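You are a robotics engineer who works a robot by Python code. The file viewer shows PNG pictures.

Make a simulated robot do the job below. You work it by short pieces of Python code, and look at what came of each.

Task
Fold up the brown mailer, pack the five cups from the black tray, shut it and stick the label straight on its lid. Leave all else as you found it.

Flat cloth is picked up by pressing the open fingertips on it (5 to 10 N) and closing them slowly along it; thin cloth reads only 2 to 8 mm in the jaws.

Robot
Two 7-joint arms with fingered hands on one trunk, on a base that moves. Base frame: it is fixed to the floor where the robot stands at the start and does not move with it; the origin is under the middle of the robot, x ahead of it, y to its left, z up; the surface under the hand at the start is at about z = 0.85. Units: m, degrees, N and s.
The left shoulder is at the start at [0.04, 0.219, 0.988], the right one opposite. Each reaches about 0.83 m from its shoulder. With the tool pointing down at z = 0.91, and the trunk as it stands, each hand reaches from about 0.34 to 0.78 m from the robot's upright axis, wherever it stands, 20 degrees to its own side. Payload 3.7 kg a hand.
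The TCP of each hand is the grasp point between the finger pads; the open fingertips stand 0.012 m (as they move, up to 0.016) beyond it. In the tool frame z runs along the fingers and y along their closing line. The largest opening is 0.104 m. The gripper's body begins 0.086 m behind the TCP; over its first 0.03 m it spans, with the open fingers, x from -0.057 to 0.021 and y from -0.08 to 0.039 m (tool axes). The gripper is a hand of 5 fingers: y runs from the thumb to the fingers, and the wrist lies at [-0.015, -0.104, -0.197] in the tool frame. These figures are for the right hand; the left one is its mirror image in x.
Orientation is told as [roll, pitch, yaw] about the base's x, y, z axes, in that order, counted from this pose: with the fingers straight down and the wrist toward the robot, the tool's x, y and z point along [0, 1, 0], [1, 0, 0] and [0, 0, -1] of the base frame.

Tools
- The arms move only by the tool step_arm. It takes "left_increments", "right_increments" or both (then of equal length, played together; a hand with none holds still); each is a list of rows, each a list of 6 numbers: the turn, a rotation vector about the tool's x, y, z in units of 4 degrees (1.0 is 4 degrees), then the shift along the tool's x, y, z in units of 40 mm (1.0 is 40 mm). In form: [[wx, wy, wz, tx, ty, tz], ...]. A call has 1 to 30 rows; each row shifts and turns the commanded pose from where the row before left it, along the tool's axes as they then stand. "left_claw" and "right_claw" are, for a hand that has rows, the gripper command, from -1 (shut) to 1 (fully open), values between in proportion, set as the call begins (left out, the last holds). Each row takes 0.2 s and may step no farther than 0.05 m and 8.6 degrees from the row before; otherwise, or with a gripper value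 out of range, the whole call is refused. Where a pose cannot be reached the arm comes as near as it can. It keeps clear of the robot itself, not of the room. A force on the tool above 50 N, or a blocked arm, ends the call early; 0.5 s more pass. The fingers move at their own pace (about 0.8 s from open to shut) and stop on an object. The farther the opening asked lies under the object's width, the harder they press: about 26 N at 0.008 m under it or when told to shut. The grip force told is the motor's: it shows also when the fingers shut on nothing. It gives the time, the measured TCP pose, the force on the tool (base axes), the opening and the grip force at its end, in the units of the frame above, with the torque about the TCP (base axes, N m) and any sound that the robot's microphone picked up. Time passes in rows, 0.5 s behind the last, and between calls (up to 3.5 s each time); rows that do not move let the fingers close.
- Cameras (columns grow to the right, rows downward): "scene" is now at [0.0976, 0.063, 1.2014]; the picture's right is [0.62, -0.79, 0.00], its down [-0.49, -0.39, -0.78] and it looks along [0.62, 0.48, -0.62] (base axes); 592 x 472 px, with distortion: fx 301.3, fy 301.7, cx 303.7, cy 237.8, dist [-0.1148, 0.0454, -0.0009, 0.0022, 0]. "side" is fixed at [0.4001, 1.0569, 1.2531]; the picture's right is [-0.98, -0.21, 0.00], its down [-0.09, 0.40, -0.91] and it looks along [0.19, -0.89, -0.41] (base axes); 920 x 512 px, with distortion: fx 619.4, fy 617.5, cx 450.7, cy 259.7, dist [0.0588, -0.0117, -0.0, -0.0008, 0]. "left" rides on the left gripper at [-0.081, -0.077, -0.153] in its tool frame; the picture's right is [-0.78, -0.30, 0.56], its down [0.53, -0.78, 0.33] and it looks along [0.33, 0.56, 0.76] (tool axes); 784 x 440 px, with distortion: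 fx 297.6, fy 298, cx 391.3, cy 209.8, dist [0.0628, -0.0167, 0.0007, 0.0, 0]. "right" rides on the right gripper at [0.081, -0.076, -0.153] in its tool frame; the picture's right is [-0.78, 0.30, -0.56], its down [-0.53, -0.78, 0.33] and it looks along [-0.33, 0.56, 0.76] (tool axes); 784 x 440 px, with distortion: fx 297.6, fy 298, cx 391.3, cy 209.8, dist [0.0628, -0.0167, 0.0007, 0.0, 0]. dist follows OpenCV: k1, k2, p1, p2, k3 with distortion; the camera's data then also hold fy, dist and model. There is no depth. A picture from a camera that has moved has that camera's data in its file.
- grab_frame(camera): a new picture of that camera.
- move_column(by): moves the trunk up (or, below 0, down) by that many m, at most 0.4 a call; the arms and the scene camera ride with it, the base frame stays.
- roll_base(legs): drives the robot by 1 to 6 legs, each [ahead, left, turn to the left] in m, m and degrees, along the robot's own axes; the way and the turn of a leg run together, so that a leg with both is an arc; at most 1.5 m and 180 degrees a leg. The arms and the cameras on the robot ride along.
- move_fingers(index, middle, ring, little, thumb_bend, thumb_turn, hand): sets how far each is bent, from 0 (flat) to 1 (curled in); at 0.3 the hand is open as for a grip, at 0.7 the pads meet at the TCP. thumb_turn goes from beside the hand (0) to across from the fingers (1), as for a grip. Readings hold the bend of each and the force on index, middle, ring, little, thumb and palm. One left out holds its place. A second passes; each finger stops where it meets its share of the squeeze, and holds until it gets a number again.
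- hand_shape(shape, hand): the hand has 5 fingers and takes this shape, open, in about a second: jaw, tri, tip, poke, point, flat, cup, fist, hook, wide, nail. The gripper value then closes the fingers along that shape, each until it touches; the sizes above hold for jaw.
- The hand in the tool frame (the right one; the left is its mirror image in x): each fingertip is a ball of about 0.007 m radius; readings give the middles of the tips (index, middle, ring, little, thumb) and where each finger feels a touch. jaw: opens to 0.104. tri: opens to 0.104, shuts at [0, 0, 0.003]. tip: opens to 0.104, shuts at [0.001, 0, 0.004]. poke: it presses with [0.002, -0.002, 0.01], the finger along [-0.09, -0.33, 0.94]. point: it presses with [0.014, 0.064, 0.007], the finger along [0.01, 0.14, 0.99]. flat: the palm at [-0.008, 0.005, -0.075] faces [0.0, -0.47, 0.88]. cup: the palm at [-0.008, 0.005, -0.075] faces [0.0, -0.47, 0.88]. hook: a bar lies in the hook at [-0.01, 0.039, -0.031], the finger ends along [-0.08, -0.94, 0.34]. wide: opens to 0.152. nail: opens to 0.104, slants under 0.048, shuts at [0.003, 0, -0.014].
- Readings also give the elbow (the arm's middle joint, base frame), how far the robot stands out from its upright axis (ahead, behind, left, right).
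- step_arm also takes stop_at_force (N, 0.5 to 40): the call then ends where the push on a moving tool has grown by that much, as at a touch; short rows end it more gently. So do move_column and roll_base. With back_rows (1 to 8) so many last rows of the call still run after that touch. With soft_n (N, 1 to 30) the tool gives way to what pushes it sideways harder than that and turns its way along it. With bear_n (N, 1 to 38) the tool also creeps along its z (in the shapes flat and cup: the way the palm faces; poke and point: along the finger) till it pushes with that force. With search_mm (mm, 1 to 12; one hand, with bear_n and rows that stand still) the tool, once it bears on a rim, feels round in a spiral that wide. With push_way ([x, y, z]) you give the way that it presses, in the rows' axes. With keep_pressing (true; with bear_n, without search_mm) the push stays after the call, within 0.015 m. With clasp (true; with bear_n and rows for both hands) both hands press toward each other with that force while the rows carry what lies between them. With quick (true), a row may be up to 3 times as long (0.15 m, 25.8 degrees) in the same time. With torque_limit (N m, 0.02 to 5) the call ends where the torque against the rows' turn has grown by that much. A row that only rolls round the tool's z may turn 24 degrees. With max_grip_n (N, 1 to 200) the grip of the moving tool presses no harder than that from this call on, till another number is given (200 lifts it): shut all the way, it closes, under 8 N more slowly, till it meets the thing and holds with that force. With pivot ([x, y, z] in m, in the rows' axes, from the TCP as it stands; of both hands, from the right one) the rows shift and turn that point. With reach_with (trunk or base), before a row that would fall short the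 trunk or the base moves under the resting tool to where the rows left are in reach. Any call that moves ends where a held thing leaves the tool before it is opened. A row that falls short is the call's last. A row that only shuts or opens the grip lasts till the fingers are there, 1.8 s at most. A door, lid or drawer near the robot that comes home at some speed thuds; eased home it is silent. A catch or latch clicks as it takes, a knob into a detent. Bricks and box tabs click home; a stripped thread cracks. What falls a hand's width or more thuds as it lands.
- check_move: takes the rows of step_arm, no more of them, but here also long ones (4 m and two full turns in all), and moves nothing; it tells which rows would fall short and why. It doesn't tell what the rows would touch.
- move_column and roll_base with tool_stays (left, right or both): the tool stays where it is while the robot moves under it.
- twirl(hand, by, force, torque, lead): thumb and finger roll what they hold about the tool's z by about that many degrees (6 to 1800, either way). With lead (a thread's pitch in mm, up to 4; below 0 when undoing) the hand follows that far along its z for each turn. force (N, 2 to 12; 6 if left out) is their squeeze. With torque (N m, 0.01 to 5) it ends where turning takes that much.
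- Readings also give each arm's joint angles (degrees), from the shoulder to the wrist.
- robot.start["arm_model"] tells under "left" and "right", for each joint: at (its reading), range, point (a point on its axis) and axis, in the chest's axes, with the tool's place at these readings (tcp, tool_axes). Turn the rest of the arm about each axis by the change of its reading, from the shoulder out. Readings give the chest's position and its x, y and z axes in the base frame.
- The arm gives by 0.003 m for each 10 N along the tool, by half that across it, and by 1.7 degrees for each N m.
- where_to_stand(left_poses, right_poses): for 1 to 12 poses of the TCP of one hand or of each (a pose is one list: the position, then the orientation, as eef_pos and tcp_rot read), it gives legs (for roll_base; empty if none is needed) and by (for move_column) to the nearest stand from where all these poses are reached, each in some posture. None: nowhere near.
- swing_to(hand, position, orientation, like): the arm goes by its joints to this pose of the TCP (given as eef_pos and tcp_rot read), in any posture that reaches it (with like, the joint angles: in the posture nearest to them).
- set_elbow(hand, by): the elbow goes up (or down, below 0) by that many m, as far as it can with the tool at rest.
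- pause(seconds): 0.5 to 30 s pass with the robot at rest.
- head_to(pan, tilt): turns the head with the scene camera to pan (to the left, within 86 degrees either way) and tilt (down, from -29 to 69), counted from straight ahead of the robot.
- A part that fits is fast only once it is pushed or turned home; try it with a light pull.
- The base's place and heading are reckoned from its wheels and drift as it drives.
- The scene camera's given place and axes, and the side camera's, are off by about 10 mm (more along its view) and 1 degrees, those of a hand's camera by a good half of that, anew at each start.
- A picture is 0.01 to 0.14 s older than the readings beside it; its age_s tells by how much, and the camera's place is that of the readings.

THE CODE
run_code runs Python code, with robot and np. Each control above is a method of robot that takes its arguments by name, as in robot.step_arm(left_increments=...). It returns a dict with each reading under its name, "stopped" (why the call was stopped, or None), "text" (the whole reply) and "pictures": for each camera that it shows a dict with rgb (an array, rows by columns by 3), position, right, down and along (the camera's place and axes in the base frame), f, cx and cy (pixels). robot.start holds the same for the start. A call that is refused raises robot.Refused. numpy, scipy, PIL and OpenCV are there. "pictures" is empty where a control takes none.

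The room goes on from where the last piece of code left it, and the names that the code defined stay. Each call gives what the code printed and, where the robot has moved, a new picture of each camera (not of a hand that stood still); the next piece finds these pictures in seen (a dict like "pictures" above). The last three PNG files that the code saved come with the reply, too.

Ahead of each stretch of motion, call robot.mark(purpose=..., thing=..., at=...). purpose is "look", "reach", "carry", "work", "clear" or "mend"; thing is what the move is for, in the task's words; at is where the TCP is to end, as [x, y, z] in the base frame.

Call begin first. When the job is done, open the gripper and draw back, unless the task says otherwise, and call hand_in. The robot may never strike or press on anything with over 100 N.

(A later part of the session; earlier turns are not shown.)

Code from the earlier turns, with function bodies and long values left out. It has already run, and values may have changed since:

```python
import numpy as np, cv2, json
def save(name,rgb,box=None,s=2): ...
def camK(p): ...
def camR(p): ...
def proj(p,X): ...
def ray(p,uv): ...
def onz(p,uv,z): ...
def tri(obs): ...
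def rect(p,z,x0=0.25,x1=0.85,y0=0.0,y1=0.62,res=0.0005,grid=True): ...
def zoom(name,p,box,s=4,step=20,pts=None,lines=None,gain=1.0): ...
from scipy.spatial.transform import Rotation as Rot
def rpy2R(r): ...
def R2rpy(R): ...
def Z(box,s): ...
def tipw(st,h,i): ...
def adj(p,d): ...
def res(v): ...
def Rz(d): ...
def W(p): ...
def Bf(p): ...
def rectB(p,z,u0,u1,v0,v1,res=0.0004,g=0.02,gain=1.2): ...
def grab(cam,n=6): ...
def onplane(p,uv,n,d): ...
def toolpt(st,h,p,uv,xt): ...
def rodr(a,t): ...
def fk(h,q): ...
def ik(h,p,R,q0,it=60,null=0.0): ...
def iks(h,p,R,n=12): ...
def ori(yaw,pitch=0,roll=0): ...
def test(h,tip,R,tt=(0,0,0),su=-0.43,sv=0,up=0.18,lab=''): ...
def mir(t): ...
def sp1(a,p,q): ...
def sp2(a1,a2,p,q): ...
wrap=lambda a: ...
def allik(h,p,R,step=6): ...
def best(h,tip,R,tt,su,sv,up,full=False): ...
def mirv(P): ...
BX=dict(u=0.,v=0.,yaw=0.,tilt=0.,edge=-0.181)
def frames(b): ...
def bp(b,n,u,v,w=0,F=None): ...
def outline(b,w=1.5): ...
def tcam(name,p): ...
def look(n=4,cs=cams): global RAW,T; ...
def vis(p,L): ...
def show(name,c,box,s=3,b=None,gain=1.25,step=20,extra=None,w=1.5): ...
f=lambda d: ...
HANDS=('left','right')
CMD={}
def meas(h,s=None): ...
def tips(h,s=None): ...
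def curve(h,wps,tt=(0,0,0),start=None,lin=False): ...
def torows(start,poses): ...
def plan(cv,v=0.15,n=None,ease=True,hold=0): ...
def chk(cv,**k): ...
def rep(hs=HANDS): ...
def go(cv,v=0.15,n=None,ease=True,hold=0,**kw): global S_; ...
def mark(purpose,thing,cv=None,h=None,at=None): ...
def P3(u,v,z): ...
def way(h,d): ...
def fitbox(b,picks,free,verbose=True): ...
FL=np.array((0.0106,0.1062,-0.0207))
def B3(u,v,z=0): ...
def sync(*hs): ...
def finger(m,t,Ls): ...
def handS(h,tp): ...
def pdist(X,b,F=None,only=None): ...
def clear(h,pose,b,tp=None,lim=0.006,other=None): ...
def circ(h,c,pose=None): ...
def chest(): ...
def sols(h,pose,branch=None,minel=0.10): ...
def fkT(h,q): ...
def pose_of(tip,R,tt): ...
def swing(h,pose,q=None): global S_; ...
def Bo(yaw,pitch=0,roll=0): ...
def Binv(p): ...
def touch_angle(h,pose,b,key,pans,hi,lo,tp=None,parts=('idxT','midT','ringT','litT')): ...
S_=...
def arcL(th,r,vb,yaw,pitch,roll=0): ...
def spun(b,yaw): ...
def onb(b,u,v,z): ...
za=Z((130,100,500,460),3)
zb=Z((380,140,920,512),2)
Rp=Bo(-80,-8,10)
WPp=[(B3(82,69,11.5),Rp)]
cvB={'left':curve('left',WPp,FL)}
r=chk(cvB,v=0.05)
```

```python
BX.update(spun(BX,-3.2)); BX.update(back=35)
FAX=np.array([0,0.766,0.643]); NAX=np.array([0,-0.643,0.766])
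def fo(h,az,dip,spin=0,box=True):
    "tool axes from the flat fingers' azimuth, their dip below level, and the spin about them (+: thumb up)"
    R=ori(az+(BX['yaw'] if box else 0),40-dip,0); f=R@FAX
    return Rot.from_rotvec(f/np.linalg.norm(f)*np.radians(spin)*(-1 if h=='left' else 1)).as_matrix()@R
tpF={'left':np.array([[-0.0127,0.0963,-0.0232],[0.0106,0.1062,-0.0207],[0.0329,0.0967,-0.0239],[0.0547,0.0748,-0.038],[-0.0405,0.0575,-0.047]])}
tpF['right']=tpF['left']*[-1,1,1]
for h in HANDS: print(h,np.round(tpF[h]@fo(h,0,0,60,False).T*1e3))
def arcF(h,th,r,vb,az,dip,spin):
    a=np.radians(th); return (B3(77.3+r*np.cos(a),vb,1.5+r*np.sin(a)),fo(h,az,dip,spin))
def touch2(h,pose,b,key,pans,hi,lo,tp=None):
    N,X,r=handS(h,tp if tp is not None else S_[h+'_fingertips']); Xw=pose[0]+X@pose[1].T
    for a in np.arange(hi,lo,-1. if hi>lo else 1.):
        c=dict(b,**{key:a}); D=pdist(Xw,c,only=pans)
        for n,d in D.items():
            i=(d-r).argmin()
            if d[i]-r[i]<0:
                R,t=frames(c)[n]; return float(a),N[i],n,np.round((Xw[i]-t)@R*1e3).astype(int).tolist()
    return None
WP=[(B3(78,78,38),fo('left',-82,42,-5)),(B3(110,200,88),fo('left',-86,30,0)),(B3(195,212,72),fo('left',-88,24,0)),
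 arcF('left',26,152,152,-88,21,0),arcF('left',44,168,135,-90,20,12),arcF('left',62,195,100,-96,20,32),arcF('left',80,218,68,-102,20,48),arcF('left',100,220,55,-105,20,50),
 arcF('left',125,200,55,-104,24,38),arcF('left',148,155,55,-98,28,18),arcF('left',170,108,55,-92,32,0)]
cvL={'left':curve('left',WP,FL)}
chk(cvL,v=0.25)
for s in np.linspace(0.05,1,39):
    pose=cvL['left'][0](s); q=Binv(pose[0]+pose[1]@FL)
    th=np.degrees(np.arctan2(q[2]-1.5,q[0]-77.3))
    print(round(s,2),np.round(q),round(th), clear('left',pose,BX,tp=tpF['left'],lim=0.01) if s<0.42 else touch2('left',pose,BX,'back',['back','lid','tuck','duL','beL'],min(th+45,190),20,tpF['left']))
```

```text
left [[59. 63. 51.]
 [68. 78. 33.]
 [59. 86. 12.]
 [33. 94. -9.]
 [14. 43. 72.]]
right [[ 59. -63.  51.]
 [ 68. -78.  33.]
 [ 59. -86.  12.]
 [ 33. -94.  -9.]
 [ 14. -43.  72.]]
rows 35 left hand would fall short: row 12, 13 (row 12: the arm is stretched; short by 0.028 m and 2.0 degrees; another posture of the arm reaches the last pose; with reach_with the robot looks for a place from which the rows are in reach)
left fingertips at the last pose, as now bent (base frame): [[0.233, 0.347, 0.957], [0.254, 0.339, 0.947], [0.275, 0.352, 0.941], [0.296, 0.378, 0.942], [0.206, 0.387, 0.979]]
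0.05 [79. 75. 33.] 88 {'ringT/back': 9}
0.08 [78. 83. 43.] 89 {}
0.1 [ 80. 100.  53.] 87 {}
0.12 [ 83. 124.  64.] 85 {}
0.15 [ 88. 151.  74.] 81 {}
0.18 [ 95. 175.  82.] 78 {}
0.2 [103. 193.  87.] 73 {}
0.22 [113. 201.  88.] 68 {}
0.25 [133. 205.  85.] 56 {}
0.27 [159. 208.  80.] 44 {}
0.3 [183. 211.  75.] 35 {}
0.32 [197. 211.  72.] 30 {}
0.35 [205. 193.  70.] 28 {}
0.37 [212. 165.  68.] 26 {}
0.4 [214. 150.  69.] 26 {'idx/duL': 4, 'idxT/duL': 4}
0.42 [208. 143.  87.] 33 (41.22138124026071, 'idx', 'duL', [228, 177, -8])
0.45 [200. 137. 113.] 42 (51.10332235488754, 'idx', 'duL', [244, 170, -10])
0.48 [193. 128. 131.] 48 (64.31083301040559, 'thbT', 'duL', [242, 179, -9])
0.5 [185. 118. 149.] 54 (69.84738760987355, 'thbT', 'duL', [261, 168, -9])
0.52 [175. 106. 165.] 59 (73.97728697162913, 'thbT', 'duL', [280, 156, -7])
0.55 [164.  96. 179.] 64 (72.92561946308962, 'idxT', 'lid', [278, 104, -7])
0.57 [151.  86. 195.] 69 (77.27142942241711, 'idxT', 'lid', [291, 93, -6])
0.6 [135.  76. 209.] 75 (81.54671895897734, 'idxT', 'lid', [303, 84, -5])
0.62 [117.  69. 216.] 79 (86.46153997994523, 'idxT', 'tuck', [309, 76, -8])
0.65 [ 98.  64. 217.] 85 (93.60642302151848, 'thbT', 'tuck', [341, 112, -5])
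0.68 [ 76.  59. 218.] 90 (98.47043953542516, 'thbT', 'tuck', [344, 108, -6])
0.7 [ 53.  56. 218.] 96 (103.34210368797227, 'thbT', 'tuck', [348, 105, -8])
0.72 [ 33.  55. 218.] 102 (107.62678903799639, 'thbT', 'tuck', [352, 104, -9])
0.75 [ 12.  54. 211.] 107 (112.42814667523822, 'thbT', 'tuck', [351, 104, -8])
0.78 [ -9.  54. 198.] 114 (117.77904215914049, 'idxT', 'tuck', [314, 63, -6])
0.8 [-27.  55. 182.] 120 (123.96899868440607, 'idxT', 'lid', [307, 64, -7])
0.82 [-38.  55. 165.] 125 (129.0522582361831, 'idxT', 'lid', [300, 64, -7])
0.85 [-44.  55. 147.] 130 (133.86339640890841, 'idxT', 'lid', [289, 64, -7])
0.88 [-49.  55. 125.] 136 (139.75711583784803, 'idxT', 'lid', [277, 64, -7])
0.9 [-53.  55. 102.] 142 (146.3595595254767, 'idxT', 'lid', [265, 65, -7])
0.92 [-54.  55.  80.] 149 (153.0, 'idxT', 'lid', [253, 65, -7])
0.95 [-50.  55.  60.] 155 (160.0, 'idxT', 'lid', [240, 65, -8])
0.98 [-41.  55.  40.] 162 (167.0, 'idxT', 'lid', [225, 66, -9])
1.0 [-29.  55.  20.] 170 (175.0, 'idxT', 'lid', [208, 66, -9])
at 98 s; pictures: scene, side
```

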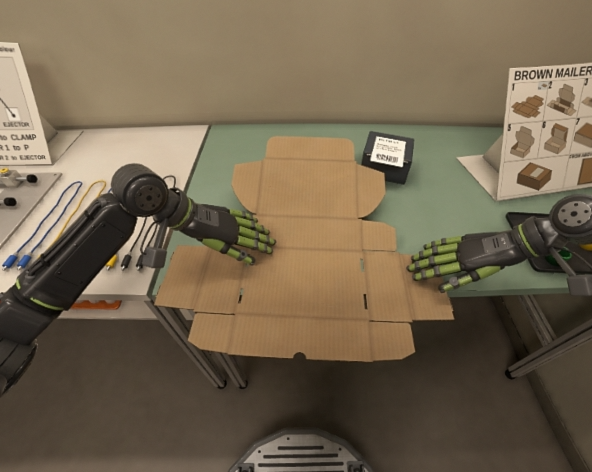

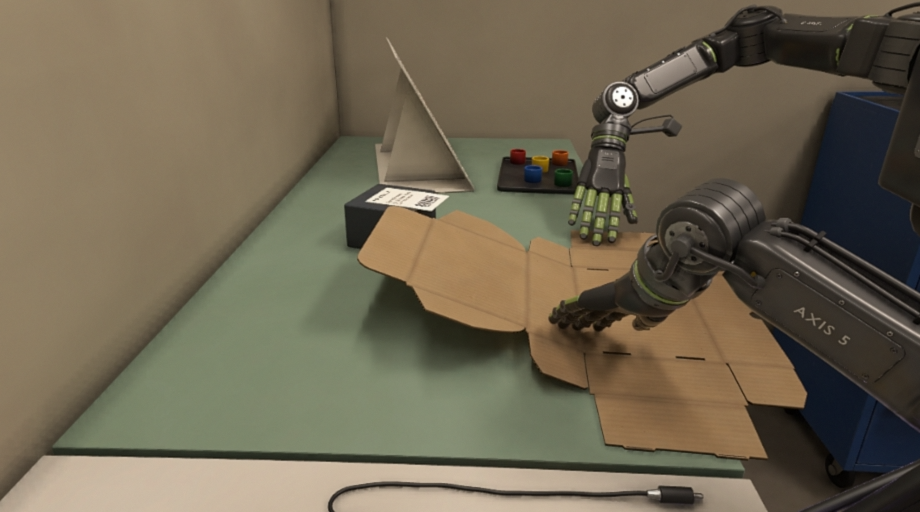

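```python
WP=[(B3(76,78,38),fo('left',-82,42,-5)),(B3(112,198,84),fo('left',-82,30,0)),(B3(176,203,62),fo('left',-80,24,0)),
 arcF('left',26,134,150,-84,21,0),arcF('left',44,150,148,-87,20,0),arcF('left',62,178,140,-94,20,10),arcF('left',78,208,108,-102,20,32),arcF('left',96,222,80,-105,20,48),
 arcF('left',122,208,76,-105,24,40),arcF('left',148,160,64,-99,28,18),arcF('left',171,108,55,-92,32,0)]
cvL={'left':curve('left',WP,FL)}
chk(cvL,v=0.3)
for s in np.linspace(0.25,1,31):
    pose=cvL['left'][0](s); q=Binv(pose[0]+pose[1]@FL)
    th=np.degrees(np.arctan2(q[2]-1.5,q[0]-77.3)); t2=touch2('left',pose,BX,'back',['back','lid','tuck','duL','beL'],min(round(th)+45,190),20,tpF['left']) if s>0.38 else None
    print(round(s,2),np.round(q),round(th),t2, {k:v for k,v in clear('left',pose,dict(BX,back=t2[0] if t2 else 35),tp=tpF['left'],lim=0.01).items() if not k.startswith(('idxT','midT'))})
```

```text
rows 34 left hand would fall short: row 13, 14 (row 13: the arm is stretched; short by 0.017 m and 1.0 degrees; another posture of the arm reaches the last pose; with reach_with the robot looks for a place from which the rows are in reach)
left fingertips at the last pose, as now bent (base frame): [[0.228, 0.355, 0.932], [0.249, 0.346, 0.924], [0.271, 0.358, 0.921], [0.293, 0.384, 0.924], [0.199, 0.396, 0.953]]
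0.25 [131. 200.  79.] 55 None {}
0.28 [155. 202.  69.] 41 None {}
0.3 [174. 203.  62.] 32 None {}
0.32 [185. 191.  61.] 29 None {}
0.35 [194. 163.  60.] 27 None {}
0.38 [198. 150.  61.] 26 None {'idx/duL': 3, 'mid/duL': 9}
0.4 [193. 149.  77.] 33 (41.0, 'idx', 'duL', [204, 170, -8]) {'idx/duL': -1, 'mid/duL': 8}
0.43 [186. 148. 103.] 43 (51.0, 'idx', 'duL', [218, 170, -9]) {'idx/duL': -1}
0.45 [179. 146. 123.] 50 (58.0, 'idx', 'duL', [233, 169, -9]) {'idx/duL': 0}
0.48 [170. 143. 143.] 57 (64.0, 'idx', 'duL', [248, 166, -9]) {'idx/duL': -1}
0.5 [160. 140. 160.] 62 (69.0, 'idxT', 'duL', [249, 149, -8]) {'idx/duL': -1}
0.52 [151. 133. 174.] 67 (74.0, 'idxT', 'duL', [263, 143, -8]) {'idx/duL': 1, 'thbT/duL': 10}
0.55 [141. 124. 188.] 71 (78.0, 'idxT', 'duL', [276, 134, -6]) {'idx/duL': 3}
0.57 [130. 114. 199.] 75 (83.0, 'idxT', 'duL', [287, 123, -9]) {}
0.6 [116. 105. 207.] 79 (87.0, 'idxT', 'lid', [295, 116, -7]) {}
0.62 [ 99.  96. 214.] 84 (91.0, 'idxT', 'lid', [303, 105, -6]) {'idx/lid': 10, 'idx/tuck': 8}
0.65 [ 79.  86. 219.] 90 (96.0, 'idxT', 'tuck', [311, 95, -7]) {'idx/tuck': 7}
0.68 [ 59.  80. 222.] 95 (100.0, 'idxT', 'tuck', [317, 89, -6]) {'idx/tuck': 6}
0.7 [ 39.  79. 220.] 100 (105.0, 'idxT', 'tuck', [319, 88, -7]) {'idx/tuck': 8}
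0.73 [ 17.  78. 213.] 106 (111.0, 'idxT', 'tuck', [318, 87, -8]) {}
0.75 [ -4.  77. 203.] 112 (116.0, 'idxT', 'tuck', [316, 86, -5]) {'idx/tuck': 8}
0.78 [-22.  77. 190.] 118 (122.0, 'idxT', 'tuck', [312, 85, -8]) {}
0.8 [-34.  76. 176.] 122 (126.0, 'idxT', 'lid', [307, 85, -6]) {'idx/tuck': 9}
0.82 [-42.  74. 160.] 127 (131.0, 'idxT', 'lid', [298, 84, -7]) {}
0.85 [-50.  72. 140.] 133 (137.0, 'idxT', 'lid', [287, 81, -9]) {}
0.88 [-55.  69. 117.] 139 (143.0, 'idxT', 'lid', [276, 78, -8]) {'thbT/lid': 9}
0.9 [-58.  65.  96.] 145 (149.0, 'idxT', 'lid', [265, 75, -6]) {'ringT/lid': 8, 'thbT/lid': 7, 'thbT/duL': 7}
0.92 [-57.  63.  76.] 151 (155.0, 'idxT', 'lid', [254, 73, -6]) {'ringT/lid': 7, 'thbT/lid': 8, 'thbT/duL': 8}
0.95 [-52.  60.  56.] 157 (161.0, 'idxT', 'lid', [240, 71, -7]) {'ringT/lid': 6, 'thbT/lid': 9, 'thbT/duL': 9}
0.98 [-42.  58.  37.] 163 (168.0, 'idxT', 'lid', [225, 68, -8]) {'ringT/lid': 6}
1.0 [-29.  55.  18.] 171 (175.0, 'idxT', 'lid', [208, 66, -7]) {'ringT/base': 10, 'ringT/back': 7, 'ringT/lid': 3}
at 98 s; pictures: scene, side
```

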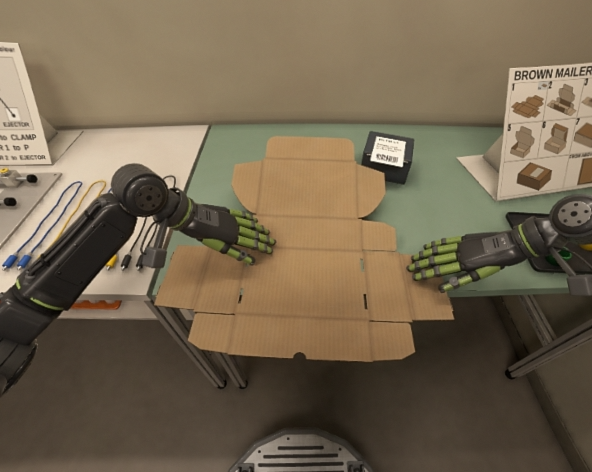

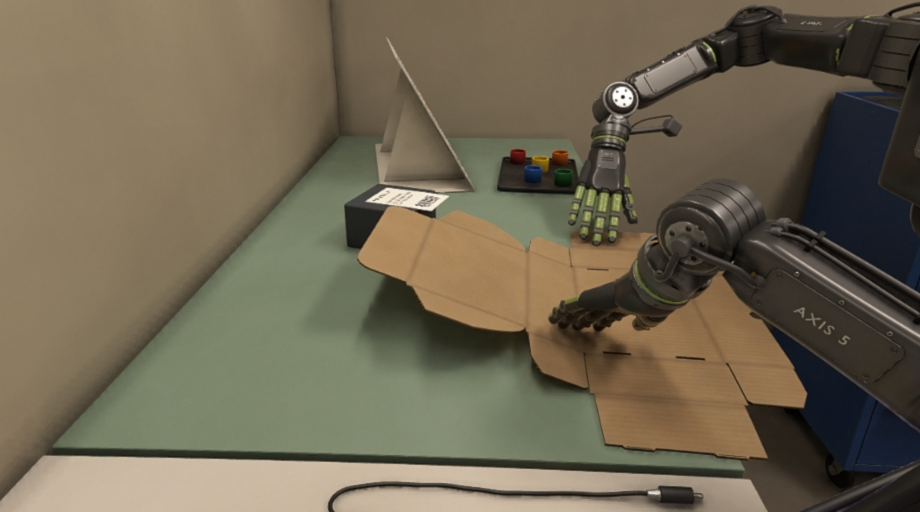

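```python
WP[2]=(B3(176,203,62),fo('left',-77,24,0)); WP[3]=arcF('left',26,134,150,-78,21,0); WP[4]=arcF('left',44,150,148,-82,20,0); WP[5]=arcF('left',62,178,140,-91,20,10)
cvL={'left':curve('left',WP,FL)}; r=chk(cvL,v=0.3)
cv={'left':curve('left',WP[:3],FL),'right':curve('right',[(CMD['right'][0]+[0,0,-0.005],None)])}
if 'every row' in r['text']:
    mark('reach','brown mailer lid',cv,'left'); go(cv,v=0.15)
    look(4); show('a.png','scene',(130,100,500,460),3,BX); show('b.png','side',(360,140,920,512),2,BX)
```

```text
rows 34 every row is in reach
left fingertips at the last pose, as now bent (base frame): [[0.228, 0.355, 0.932], [0.25, 0.346, 0.924], [0.272, 0.359, 0.921], [0.293, 0.384, 0.925], [0.2, 0.396, 0.953]]
t 100.3 stopped: None {}
  left tcp [  5.5 258.2  12.8] err [-0.3  1.6 -0. ] 0.3deg F [-0.8  0.1  0.2] ff [0.1, 0.0, 0.0, 0.0, 0.0, 0.0] open 0.0001 q [59, 32, -29, 39, 94, -91, -87] elb z 0.17
  right tcp [-159.8 -343.5  -11.8] err [ 1.5  2.3 10.9] 4.6deg F [-1.5 -6.4 21. ] ff [0.0, 21.4, 0.1, 0.0, 0.0, 0.1] open 0.0 q [94, 74, -116, 99, 124, -48, -74] elb z 0.30
at 100 s; pictures: scene, right, left, side, a.png, b.png
```

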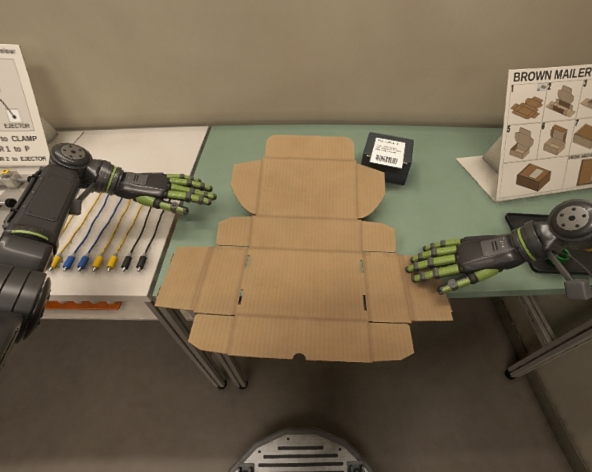

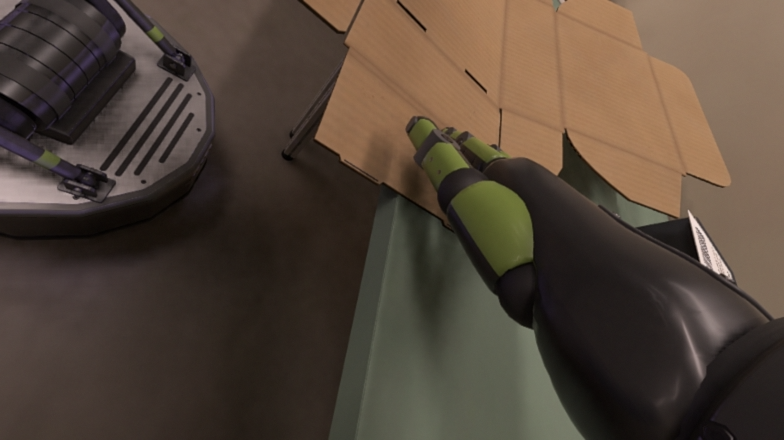

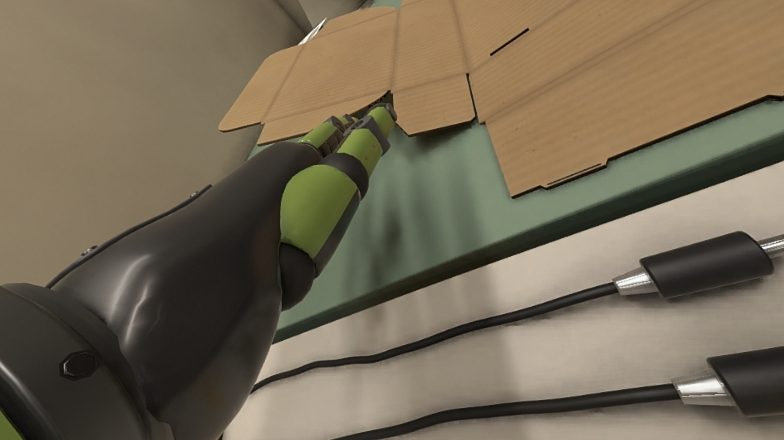

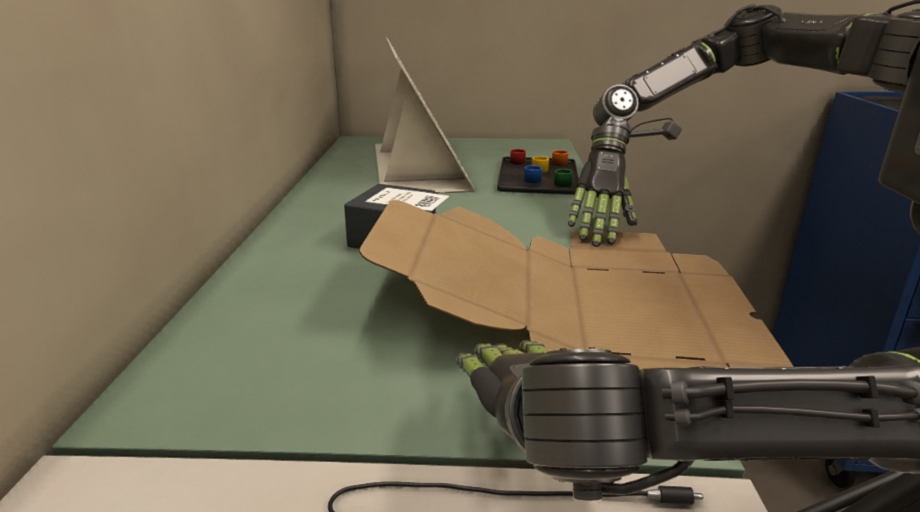

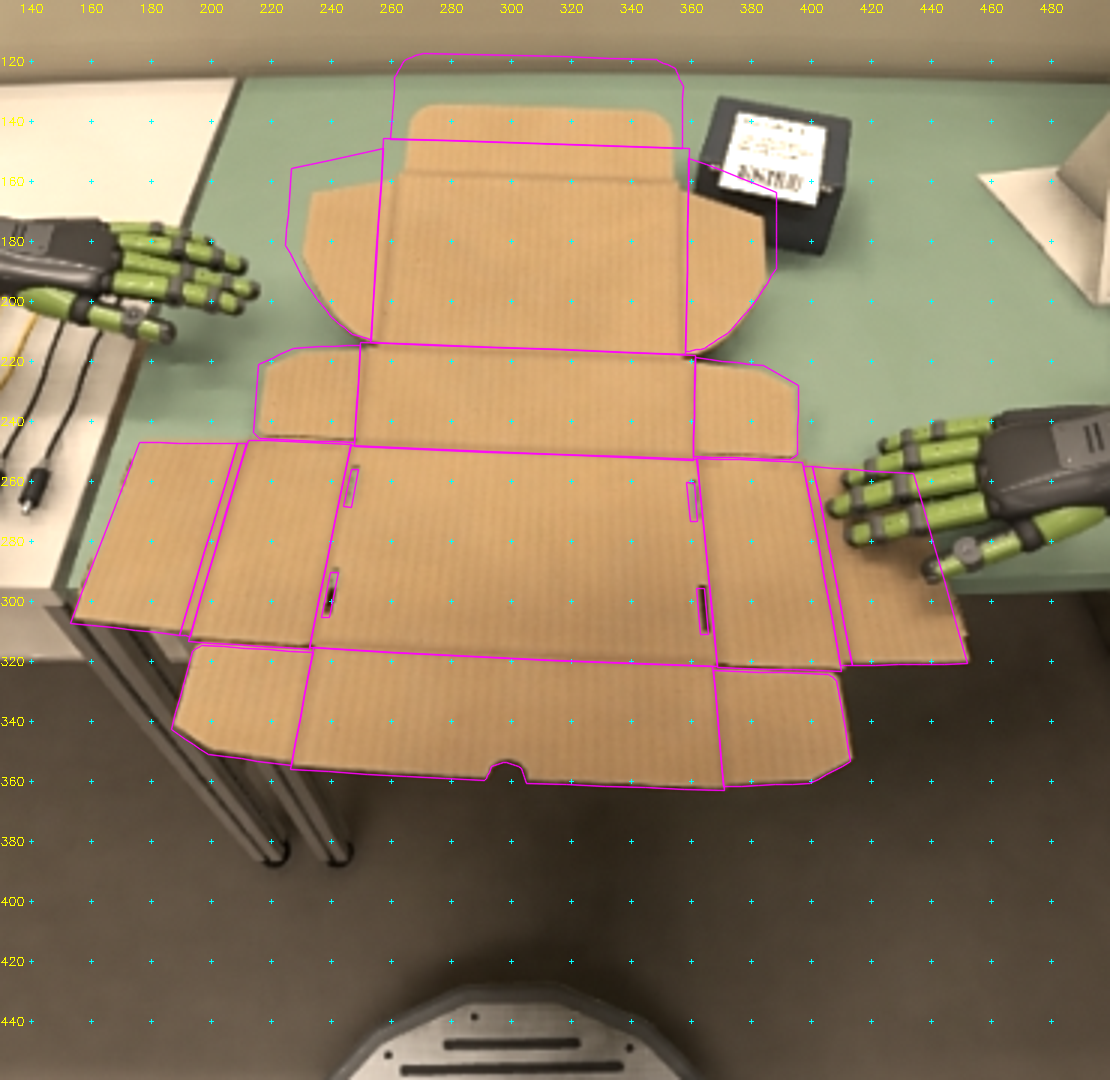

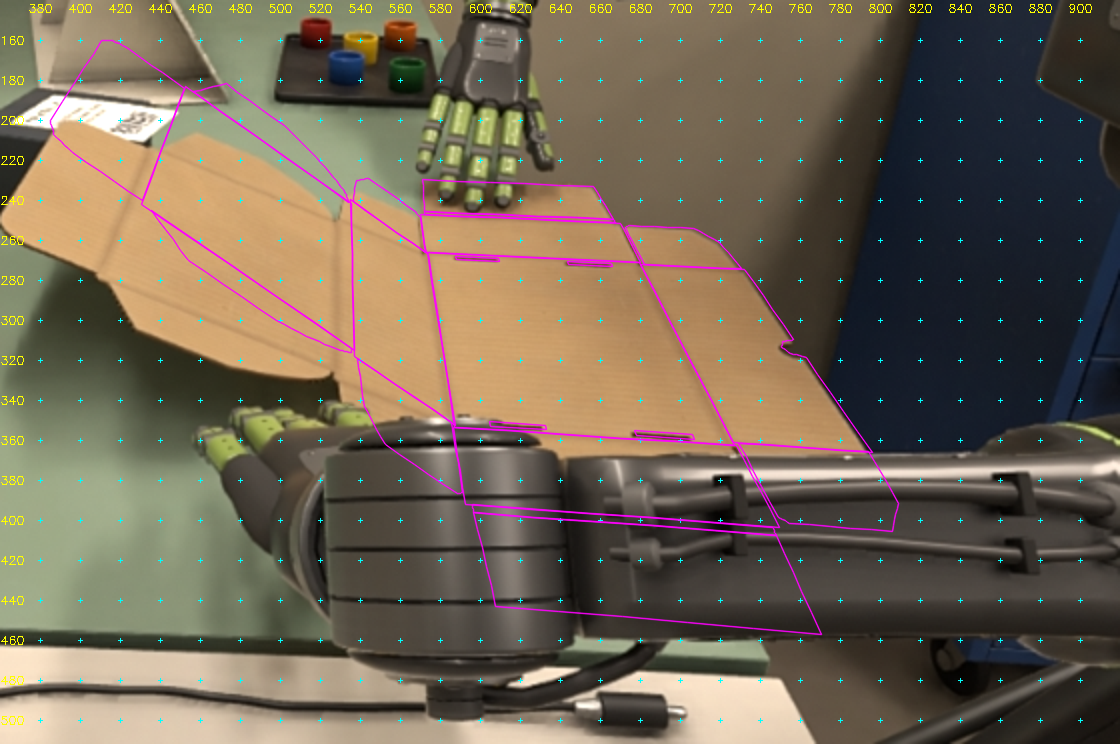

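```python
za=Z((130,100,500,460),3); zb=Z((360,140,920,512),2)
BX.update(back=21)
fitbox(BX,[('scene','inL',-71.3,272.6,0,za(73,622)),('scene','inR',-71.3,-272.6,0,za(967,662)),('scene','front',-139,0,0,za(504,760)),
 ('scene','duL',272,175,0,za(311,193)),('scene','duR',272,-175,0,za(765,217)),('side','tuck',302,106,0,zb(97,272)),('side','duL',272,175,0,zb(135,329))],['u','v','yaw','back','duL'])
WP2=[(B3(196,186,38),fo('left',-73,20,0)),arcF('left',13.5,131,148,-73,18,0),arcF('left',30,138,148,-77,19,0),arcF('left',46,152,148,-83,20,0)]+WP[5:]
cvL={'left':curve('left',WP2,FL)}; r=chk(cvL,v=0.25)
for s in np.linspace(0.0,0.45,19):
    pose=cvL['left'][0](s); q=Binv(pose[0]+pose[1]@FL)
    th=np.degrees(np.arctan2(q[2]-1.5,q[0]-77.3)); t2=touch2('left',pose,BX,'back',['back','lid','tuck','duL','beL'],min(round(th)+45,190),BX['back'],tpF['left']) if s>0.1 else None
    print(round(s,2),np.round(q),round(th),t2, {k:v for k,v in clear('left',pose,dict(BX,back=t2[0] if t2 else BX['back']),tp=tpF['left'],lim=0.012).items()})
```

```text
{'u': -0.153, 'v': -0.0303, 'yaw': -3.3849, 'back': 21.5668, 'duL': 11.3144} [-0.  -0.5 -0.2  0.4  1.1 -0.  -0.4  0.2 -0.8  0.5  0.1 -0.1 -0.2 -0.1]
rows 25 every row is in reach
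left fingertips at the last pose, as now bent (base frame): [[0.256, 0.35, 0.87], [0.279, 0.345, 0.862], [0.301, 0.353, 0.869], [0.321, 0.378, 0.879], [0.224, 0.391, 0.886]]
0.0 [174. 204.  62.] 32 None {}
0.02 [185. 198.  49.] 24 None {}
0.05 [194. 190.  40.] 18 None {}
0.08 [199. 176.  36.] 16 None {}
0.1 [203. 156.  33.] 14 None {'thbT/beL': 11, 'idx/duL': 7, 'idxT/duL': 6, 'mid/duL': 6, 'midT/duL': 6}
0.12 [205. 148.  32.] 14 None {'thbT/beL': 7, 'idx/duL': 1, 'idxT/duL': 1, 'mid/duL': 2, 'midT/duL': 6}
0.15 [202. 148.  45.] 19 (27.0, 'idx', 'duL', [188, 165, -6]) {'idx/duL': -1, 'idxT/duL': -1, 'mid/duL': 1, 'midT/duL': 6}
0.18 [198. 148.  65.] 28 (38.0, 'idx', 'duL', [196, 165, -9]) {'idx/duL': 0, 'idxT/duL': 0, 'mid/duL': 7}
0.2 [194. 148.  81.] 34 (45.0, 'idx', 'duL', [207, 178, -7]) {'idx/duL': 0, 'idxT/duL': 0, 'mid/duL': 10}
0.22 [189. 148.  96.] 40 (51.0, 'idx', 'duL', [216, 179, -8]) {'idx/duL': -1, 'idxT/duL': 1}
0.25 [183. 148. 111.] 46 (56.0, 'idx', 'duL', [226, 180, -8]) {'idx/duL': -1, 'idxT/duL': 0}
0.28 [176. 147. 126.] 51 (61.0, 'idx', 'duL', [238, 179, -9]) {'idx/duL': 0, 'idxT/duL': 0}
0.3 [169. 145. 141.] 56 (65.0, 'idx', 'duL', [250, 178, -8]) {'idx/duL': -1, 'idxT/duL': -1}
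0.32 [162. 142. 154.] 61 (69.0, 'idx', 'duL', [256, 164, -9]) {'idx/duL': -1, 'idxT/duL': -1}
0.35 [154. 139. 165.] 65 (72.0, 'idxT', 'duL', [254, 148, -7]) {'idx/duL': -2, 'idxT/duL': -2}
0.38 [147. 134. 176.] 68 (76.0, 'idxT', 'duL', [264, 142, -8]) {'idx/duL': 1, 'idxT/duL': -1, 'thbT/duL': 10}
0.4 [140. 127. 186.] 71 (79.0, 'idxT', 'duL', [274, 135, -8]) {'idx/duL': 3, 'idxT/duL': -1, 'thbT/duL': 11}
0.43 [132. 119. 195.] 74 (82.0, 'idxT', 'duL', [283, 128, -8]) {'idxT/lid': 10, 'idx/duL': 7, 'idxT/duL': -1}
0.45 [123. 112. 202.] 77 (85.0, 'idxT', 'duL', [290, 121, -9]) {'idxT/lid': 4, 'idx/duL': 12, 'idxT/duL': 0}
at 100 s; pictures: scene, side
```

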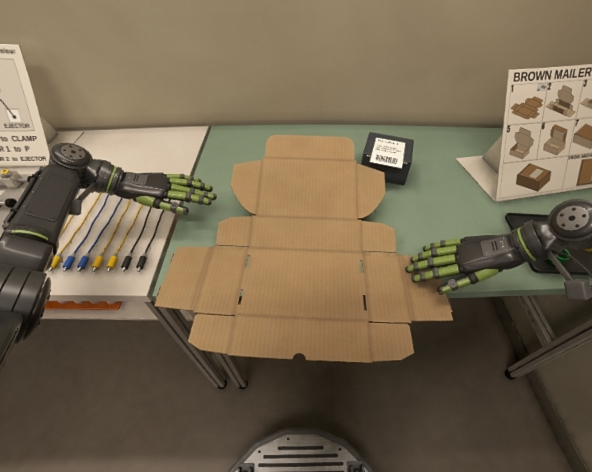

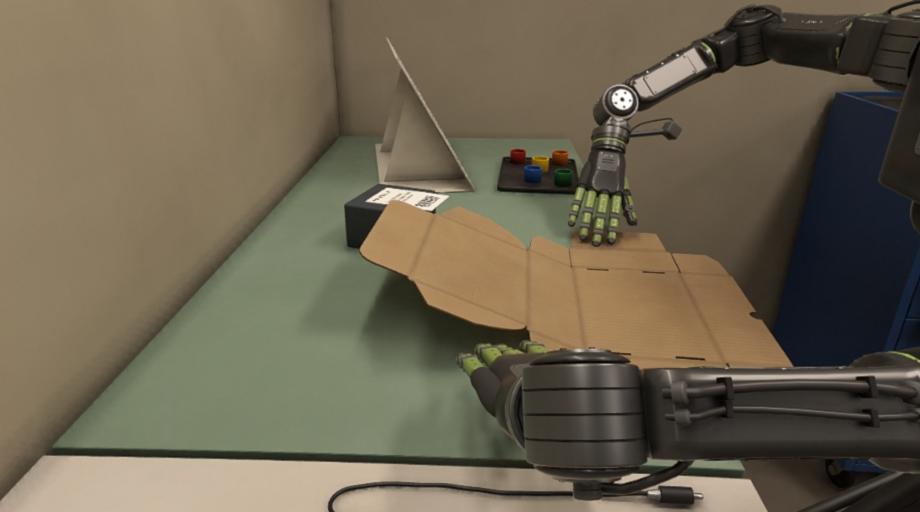

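```python
WP2=[(B3(197,186,35),fo('left',-73,20,0)),arcF('left',12.3,131,148,-73,18,0),arcF('left',30,138,148,-77,19,0),arcF('left',46,152,148,-83,20,0),
 arcF('left',62,178,140,-91,20,10),arcF('left',78,208,108,-102,20,32),arcF('left',96,222,80,-105,20,48)]
cvL={'left':curve('left',WP2,FL)}; r=chk(cvL,v=0.11)
if 'every row' in r['text']:
    mark('work','brown mailer back wall',cvL); go(cvL,v=0.11,hold=2)
    print(S_['left_mean force'],S_['right_mean force'])
    BX.update(back=100)
    look(4); show('a.png','scene',(130,60,500,420),3,BX); show('b.png','side',(360,40,920,512),2,BX)
```

```text
rows 17 every row is in reach
left fingertips at the last pose, as now bent (base frame): [[0.345, 0.381, 1.089], [0.358, 0.375, 1.067], [0.376, 0.387, 1.057], [0.393, 0.414, 1.047], [0.326, 0.421, 1.119]]
t 104.6 stopped: None {}
  left tcp [-135.7  147.6  202.6] err [-0.7  2.9  2.5] 1.2deg F [2.8 4.9 3.3] ff [4.3, 7.5, 0.0, 0.1, 0.1, 0.0] open 0.0959 q [71, 35, -47, 65, 127, -108, -24] elb z 0.22
  right tcp [-159.  -342.5  -11.3] err [ 2.4  3.3 11.4] 4.6deg F [-0.9 -4.5 21.9] ff [0.0, 21.7, 0.0, 0.0, 0.1, 0.0] open 0.0 q [95, 74, -116, 99, 124, -49, -74] elb z 0.30
[1.25, 3.7, 2.62] [-0.63, -4.36, 21.88]
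at 105 s; pictures: scene, left, side, a.png, b.png
```

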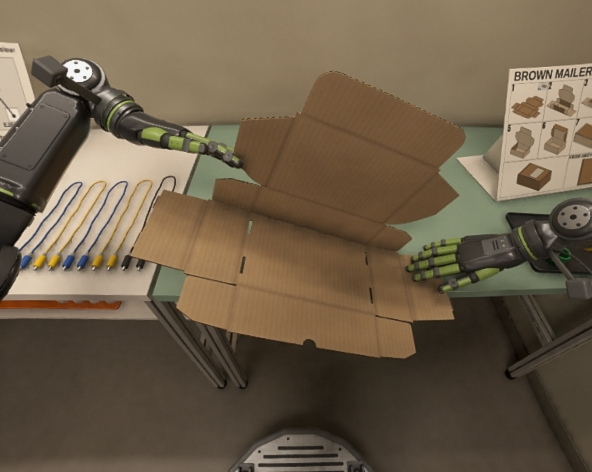

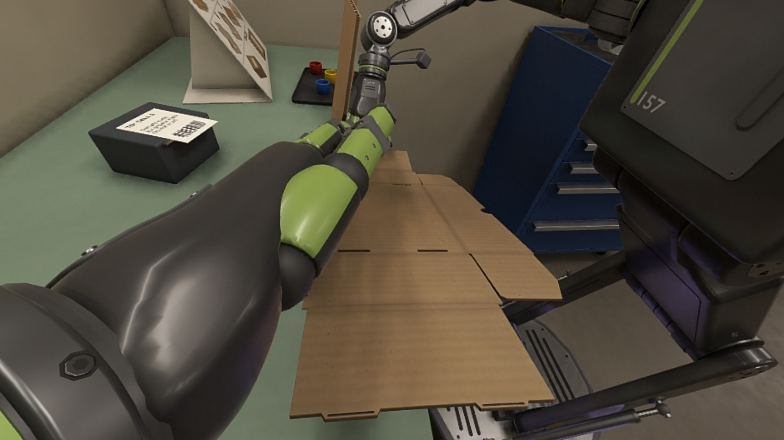

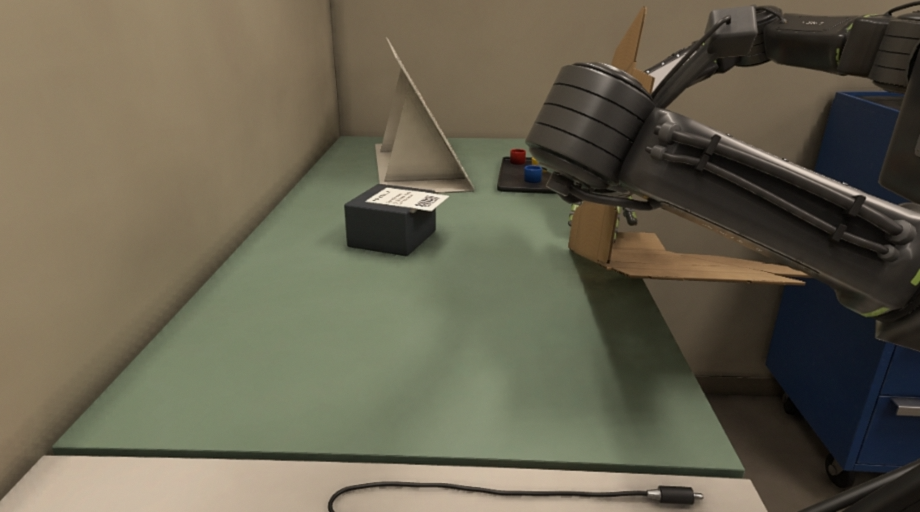

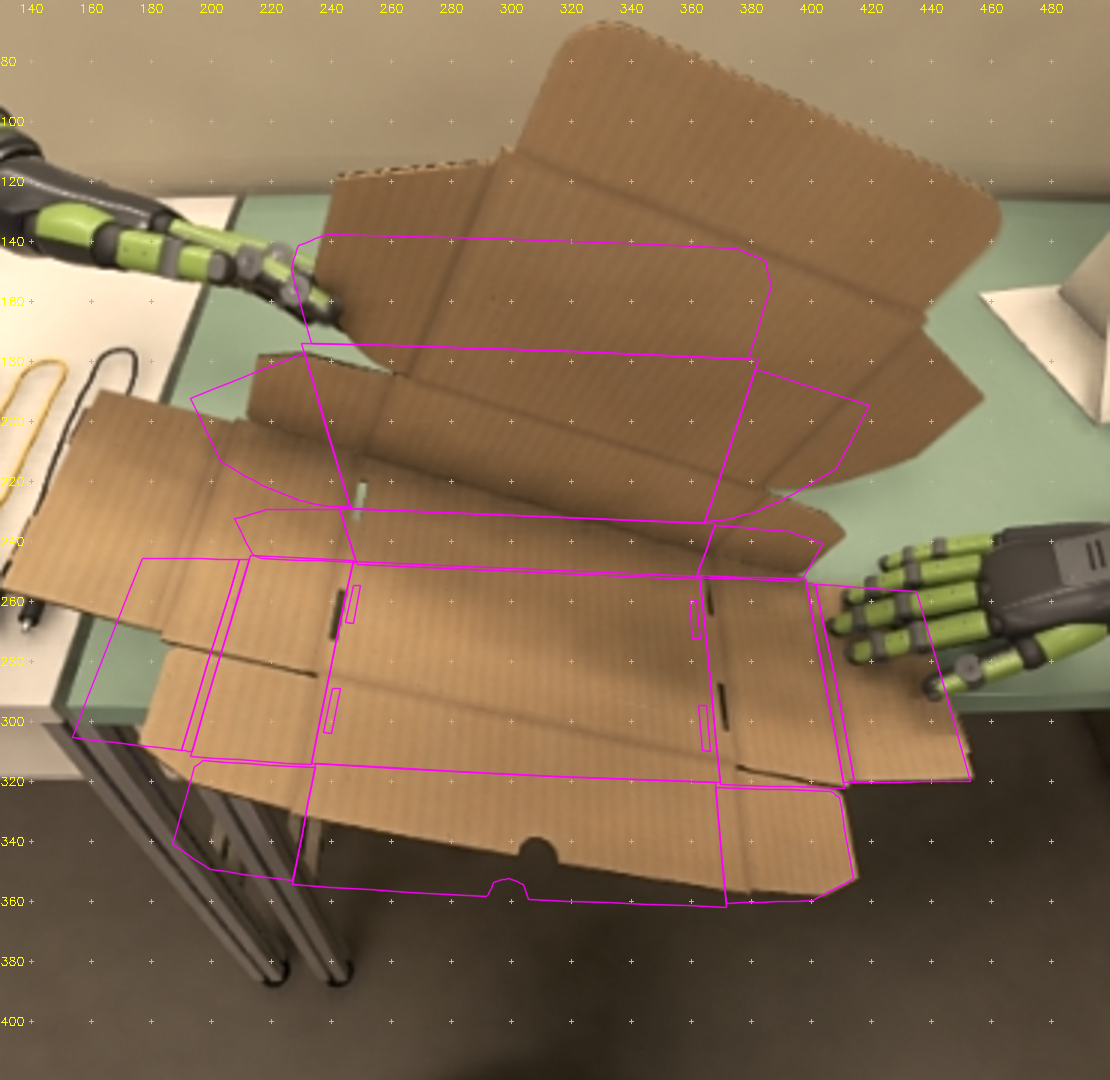

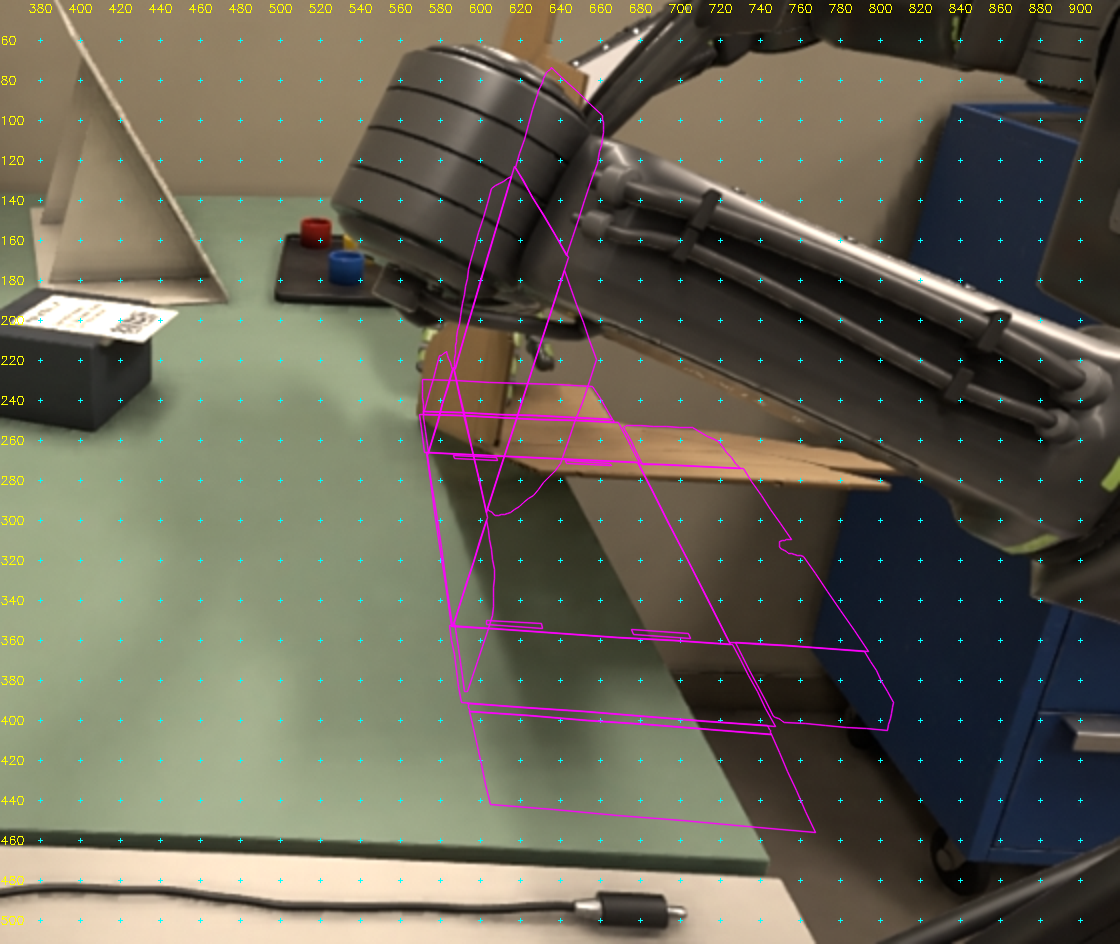

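```python
print(S_['text'])
show('a.png','scene',(150,100,290,220),7,None,step=10); show('b.png','left',(230,0,520,260),4,None,step=10); show('c.png','right',(0,0,784,440),1.5,None)
```

```text
clock: 104.6
left_eef_pos: [0.3061, 0.4676, 1.0516]
left_tcp_rot: [-44.8, -9.1, -70.0]
left_ft_force: [2.0, 5.3, 3.3]
left_mean force: [1.25, 3.7, 2.62]
left_ft_torque: [-0.46, -0.22, 0.47]
left_opening: 0.0959
left_grip_force: 0.0
left_shape: flat
left_bend: [0.03, 0.0, 0.0, 0.0, 0.32, 0.0]
left_finger forces: [4.3, 7.5, 0.0, 0.1, 0.1, 0.0]
left_fingertips: [[-0.0121, 0.093, -0.0219], [0.0099, 0.1106, -0.0274], [0.033, 0.0969, -0.0239], [0.0547, 0.0748, -0.038], [-0.0415, 0.0571, -0.0471]]
left_touch: [[-0.0098, 0.0941, -0.0319], [0.0067, 0.1103, -0.0241], -, -, -]
left_joint angles: [70.9, 35.4, -47.3, 65.1, 127.4, -107.8, -24.5]
left_elbow: [0.1258, 0.6617, 1.0726]
right_eef_pos: [0.3572, -0.0204, 0.8377]
right_tcp_rot: [-3.2, 0.6, 87.6]
right_ft_force: [-0.2, -4.6, 21.9]
right_mean force: [-0.63, -4.36, 21.88]
right_ft_torque: [2.37, -0.32, 0.01]
right_opening: 0.0
right_grip_force: 0.0
right_shape: flat
right_bend: [0.0, 0.0, 0.01, 0.0, 0.32, 0.0]
right_finger forces: [0.0, 21.7, 0.0, 0.0, 0.1, 0.0]
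right_fingertips: [[0.012, 0.0963, -0.0259], [-0.0108, 0.1063, -0.0198], [-0.0333, 0.097, -0.0242], [-0.0548, 0.0761, -0.0357], [0.0411, 0.0579, -0.047]]
right_touch: [-, [-0.0111, 0.1059, -0.016], -, -, -]
right_joint angles: [94.7, 74.3, -116.4, 99.4, 124.4, -48.6, -74.2]
right_elbow: [0.1224, -0.2627, 1.145]
left joints allow a turn about the tool's z of: [20.0, -170.0]
trunk travel left (down, up): [-0.384, 0.088]
robot x, y, heading: [-0.1017, 0.2282, 9.3]
stands out: [0.626, 0.355, 0.468, 0.586]
chest position: [-0.1033, 0.2302, 1.1463]
chest axes: [[0.987, 0.1608, 0.0001], [-0.1608, 0.987, -0.0005], [-0.0001, 0.0005, 1.0]]
head pan, tilt: [-0.1, 50.1]
at 105 s; pictures: a.png, b.png, c.png
```

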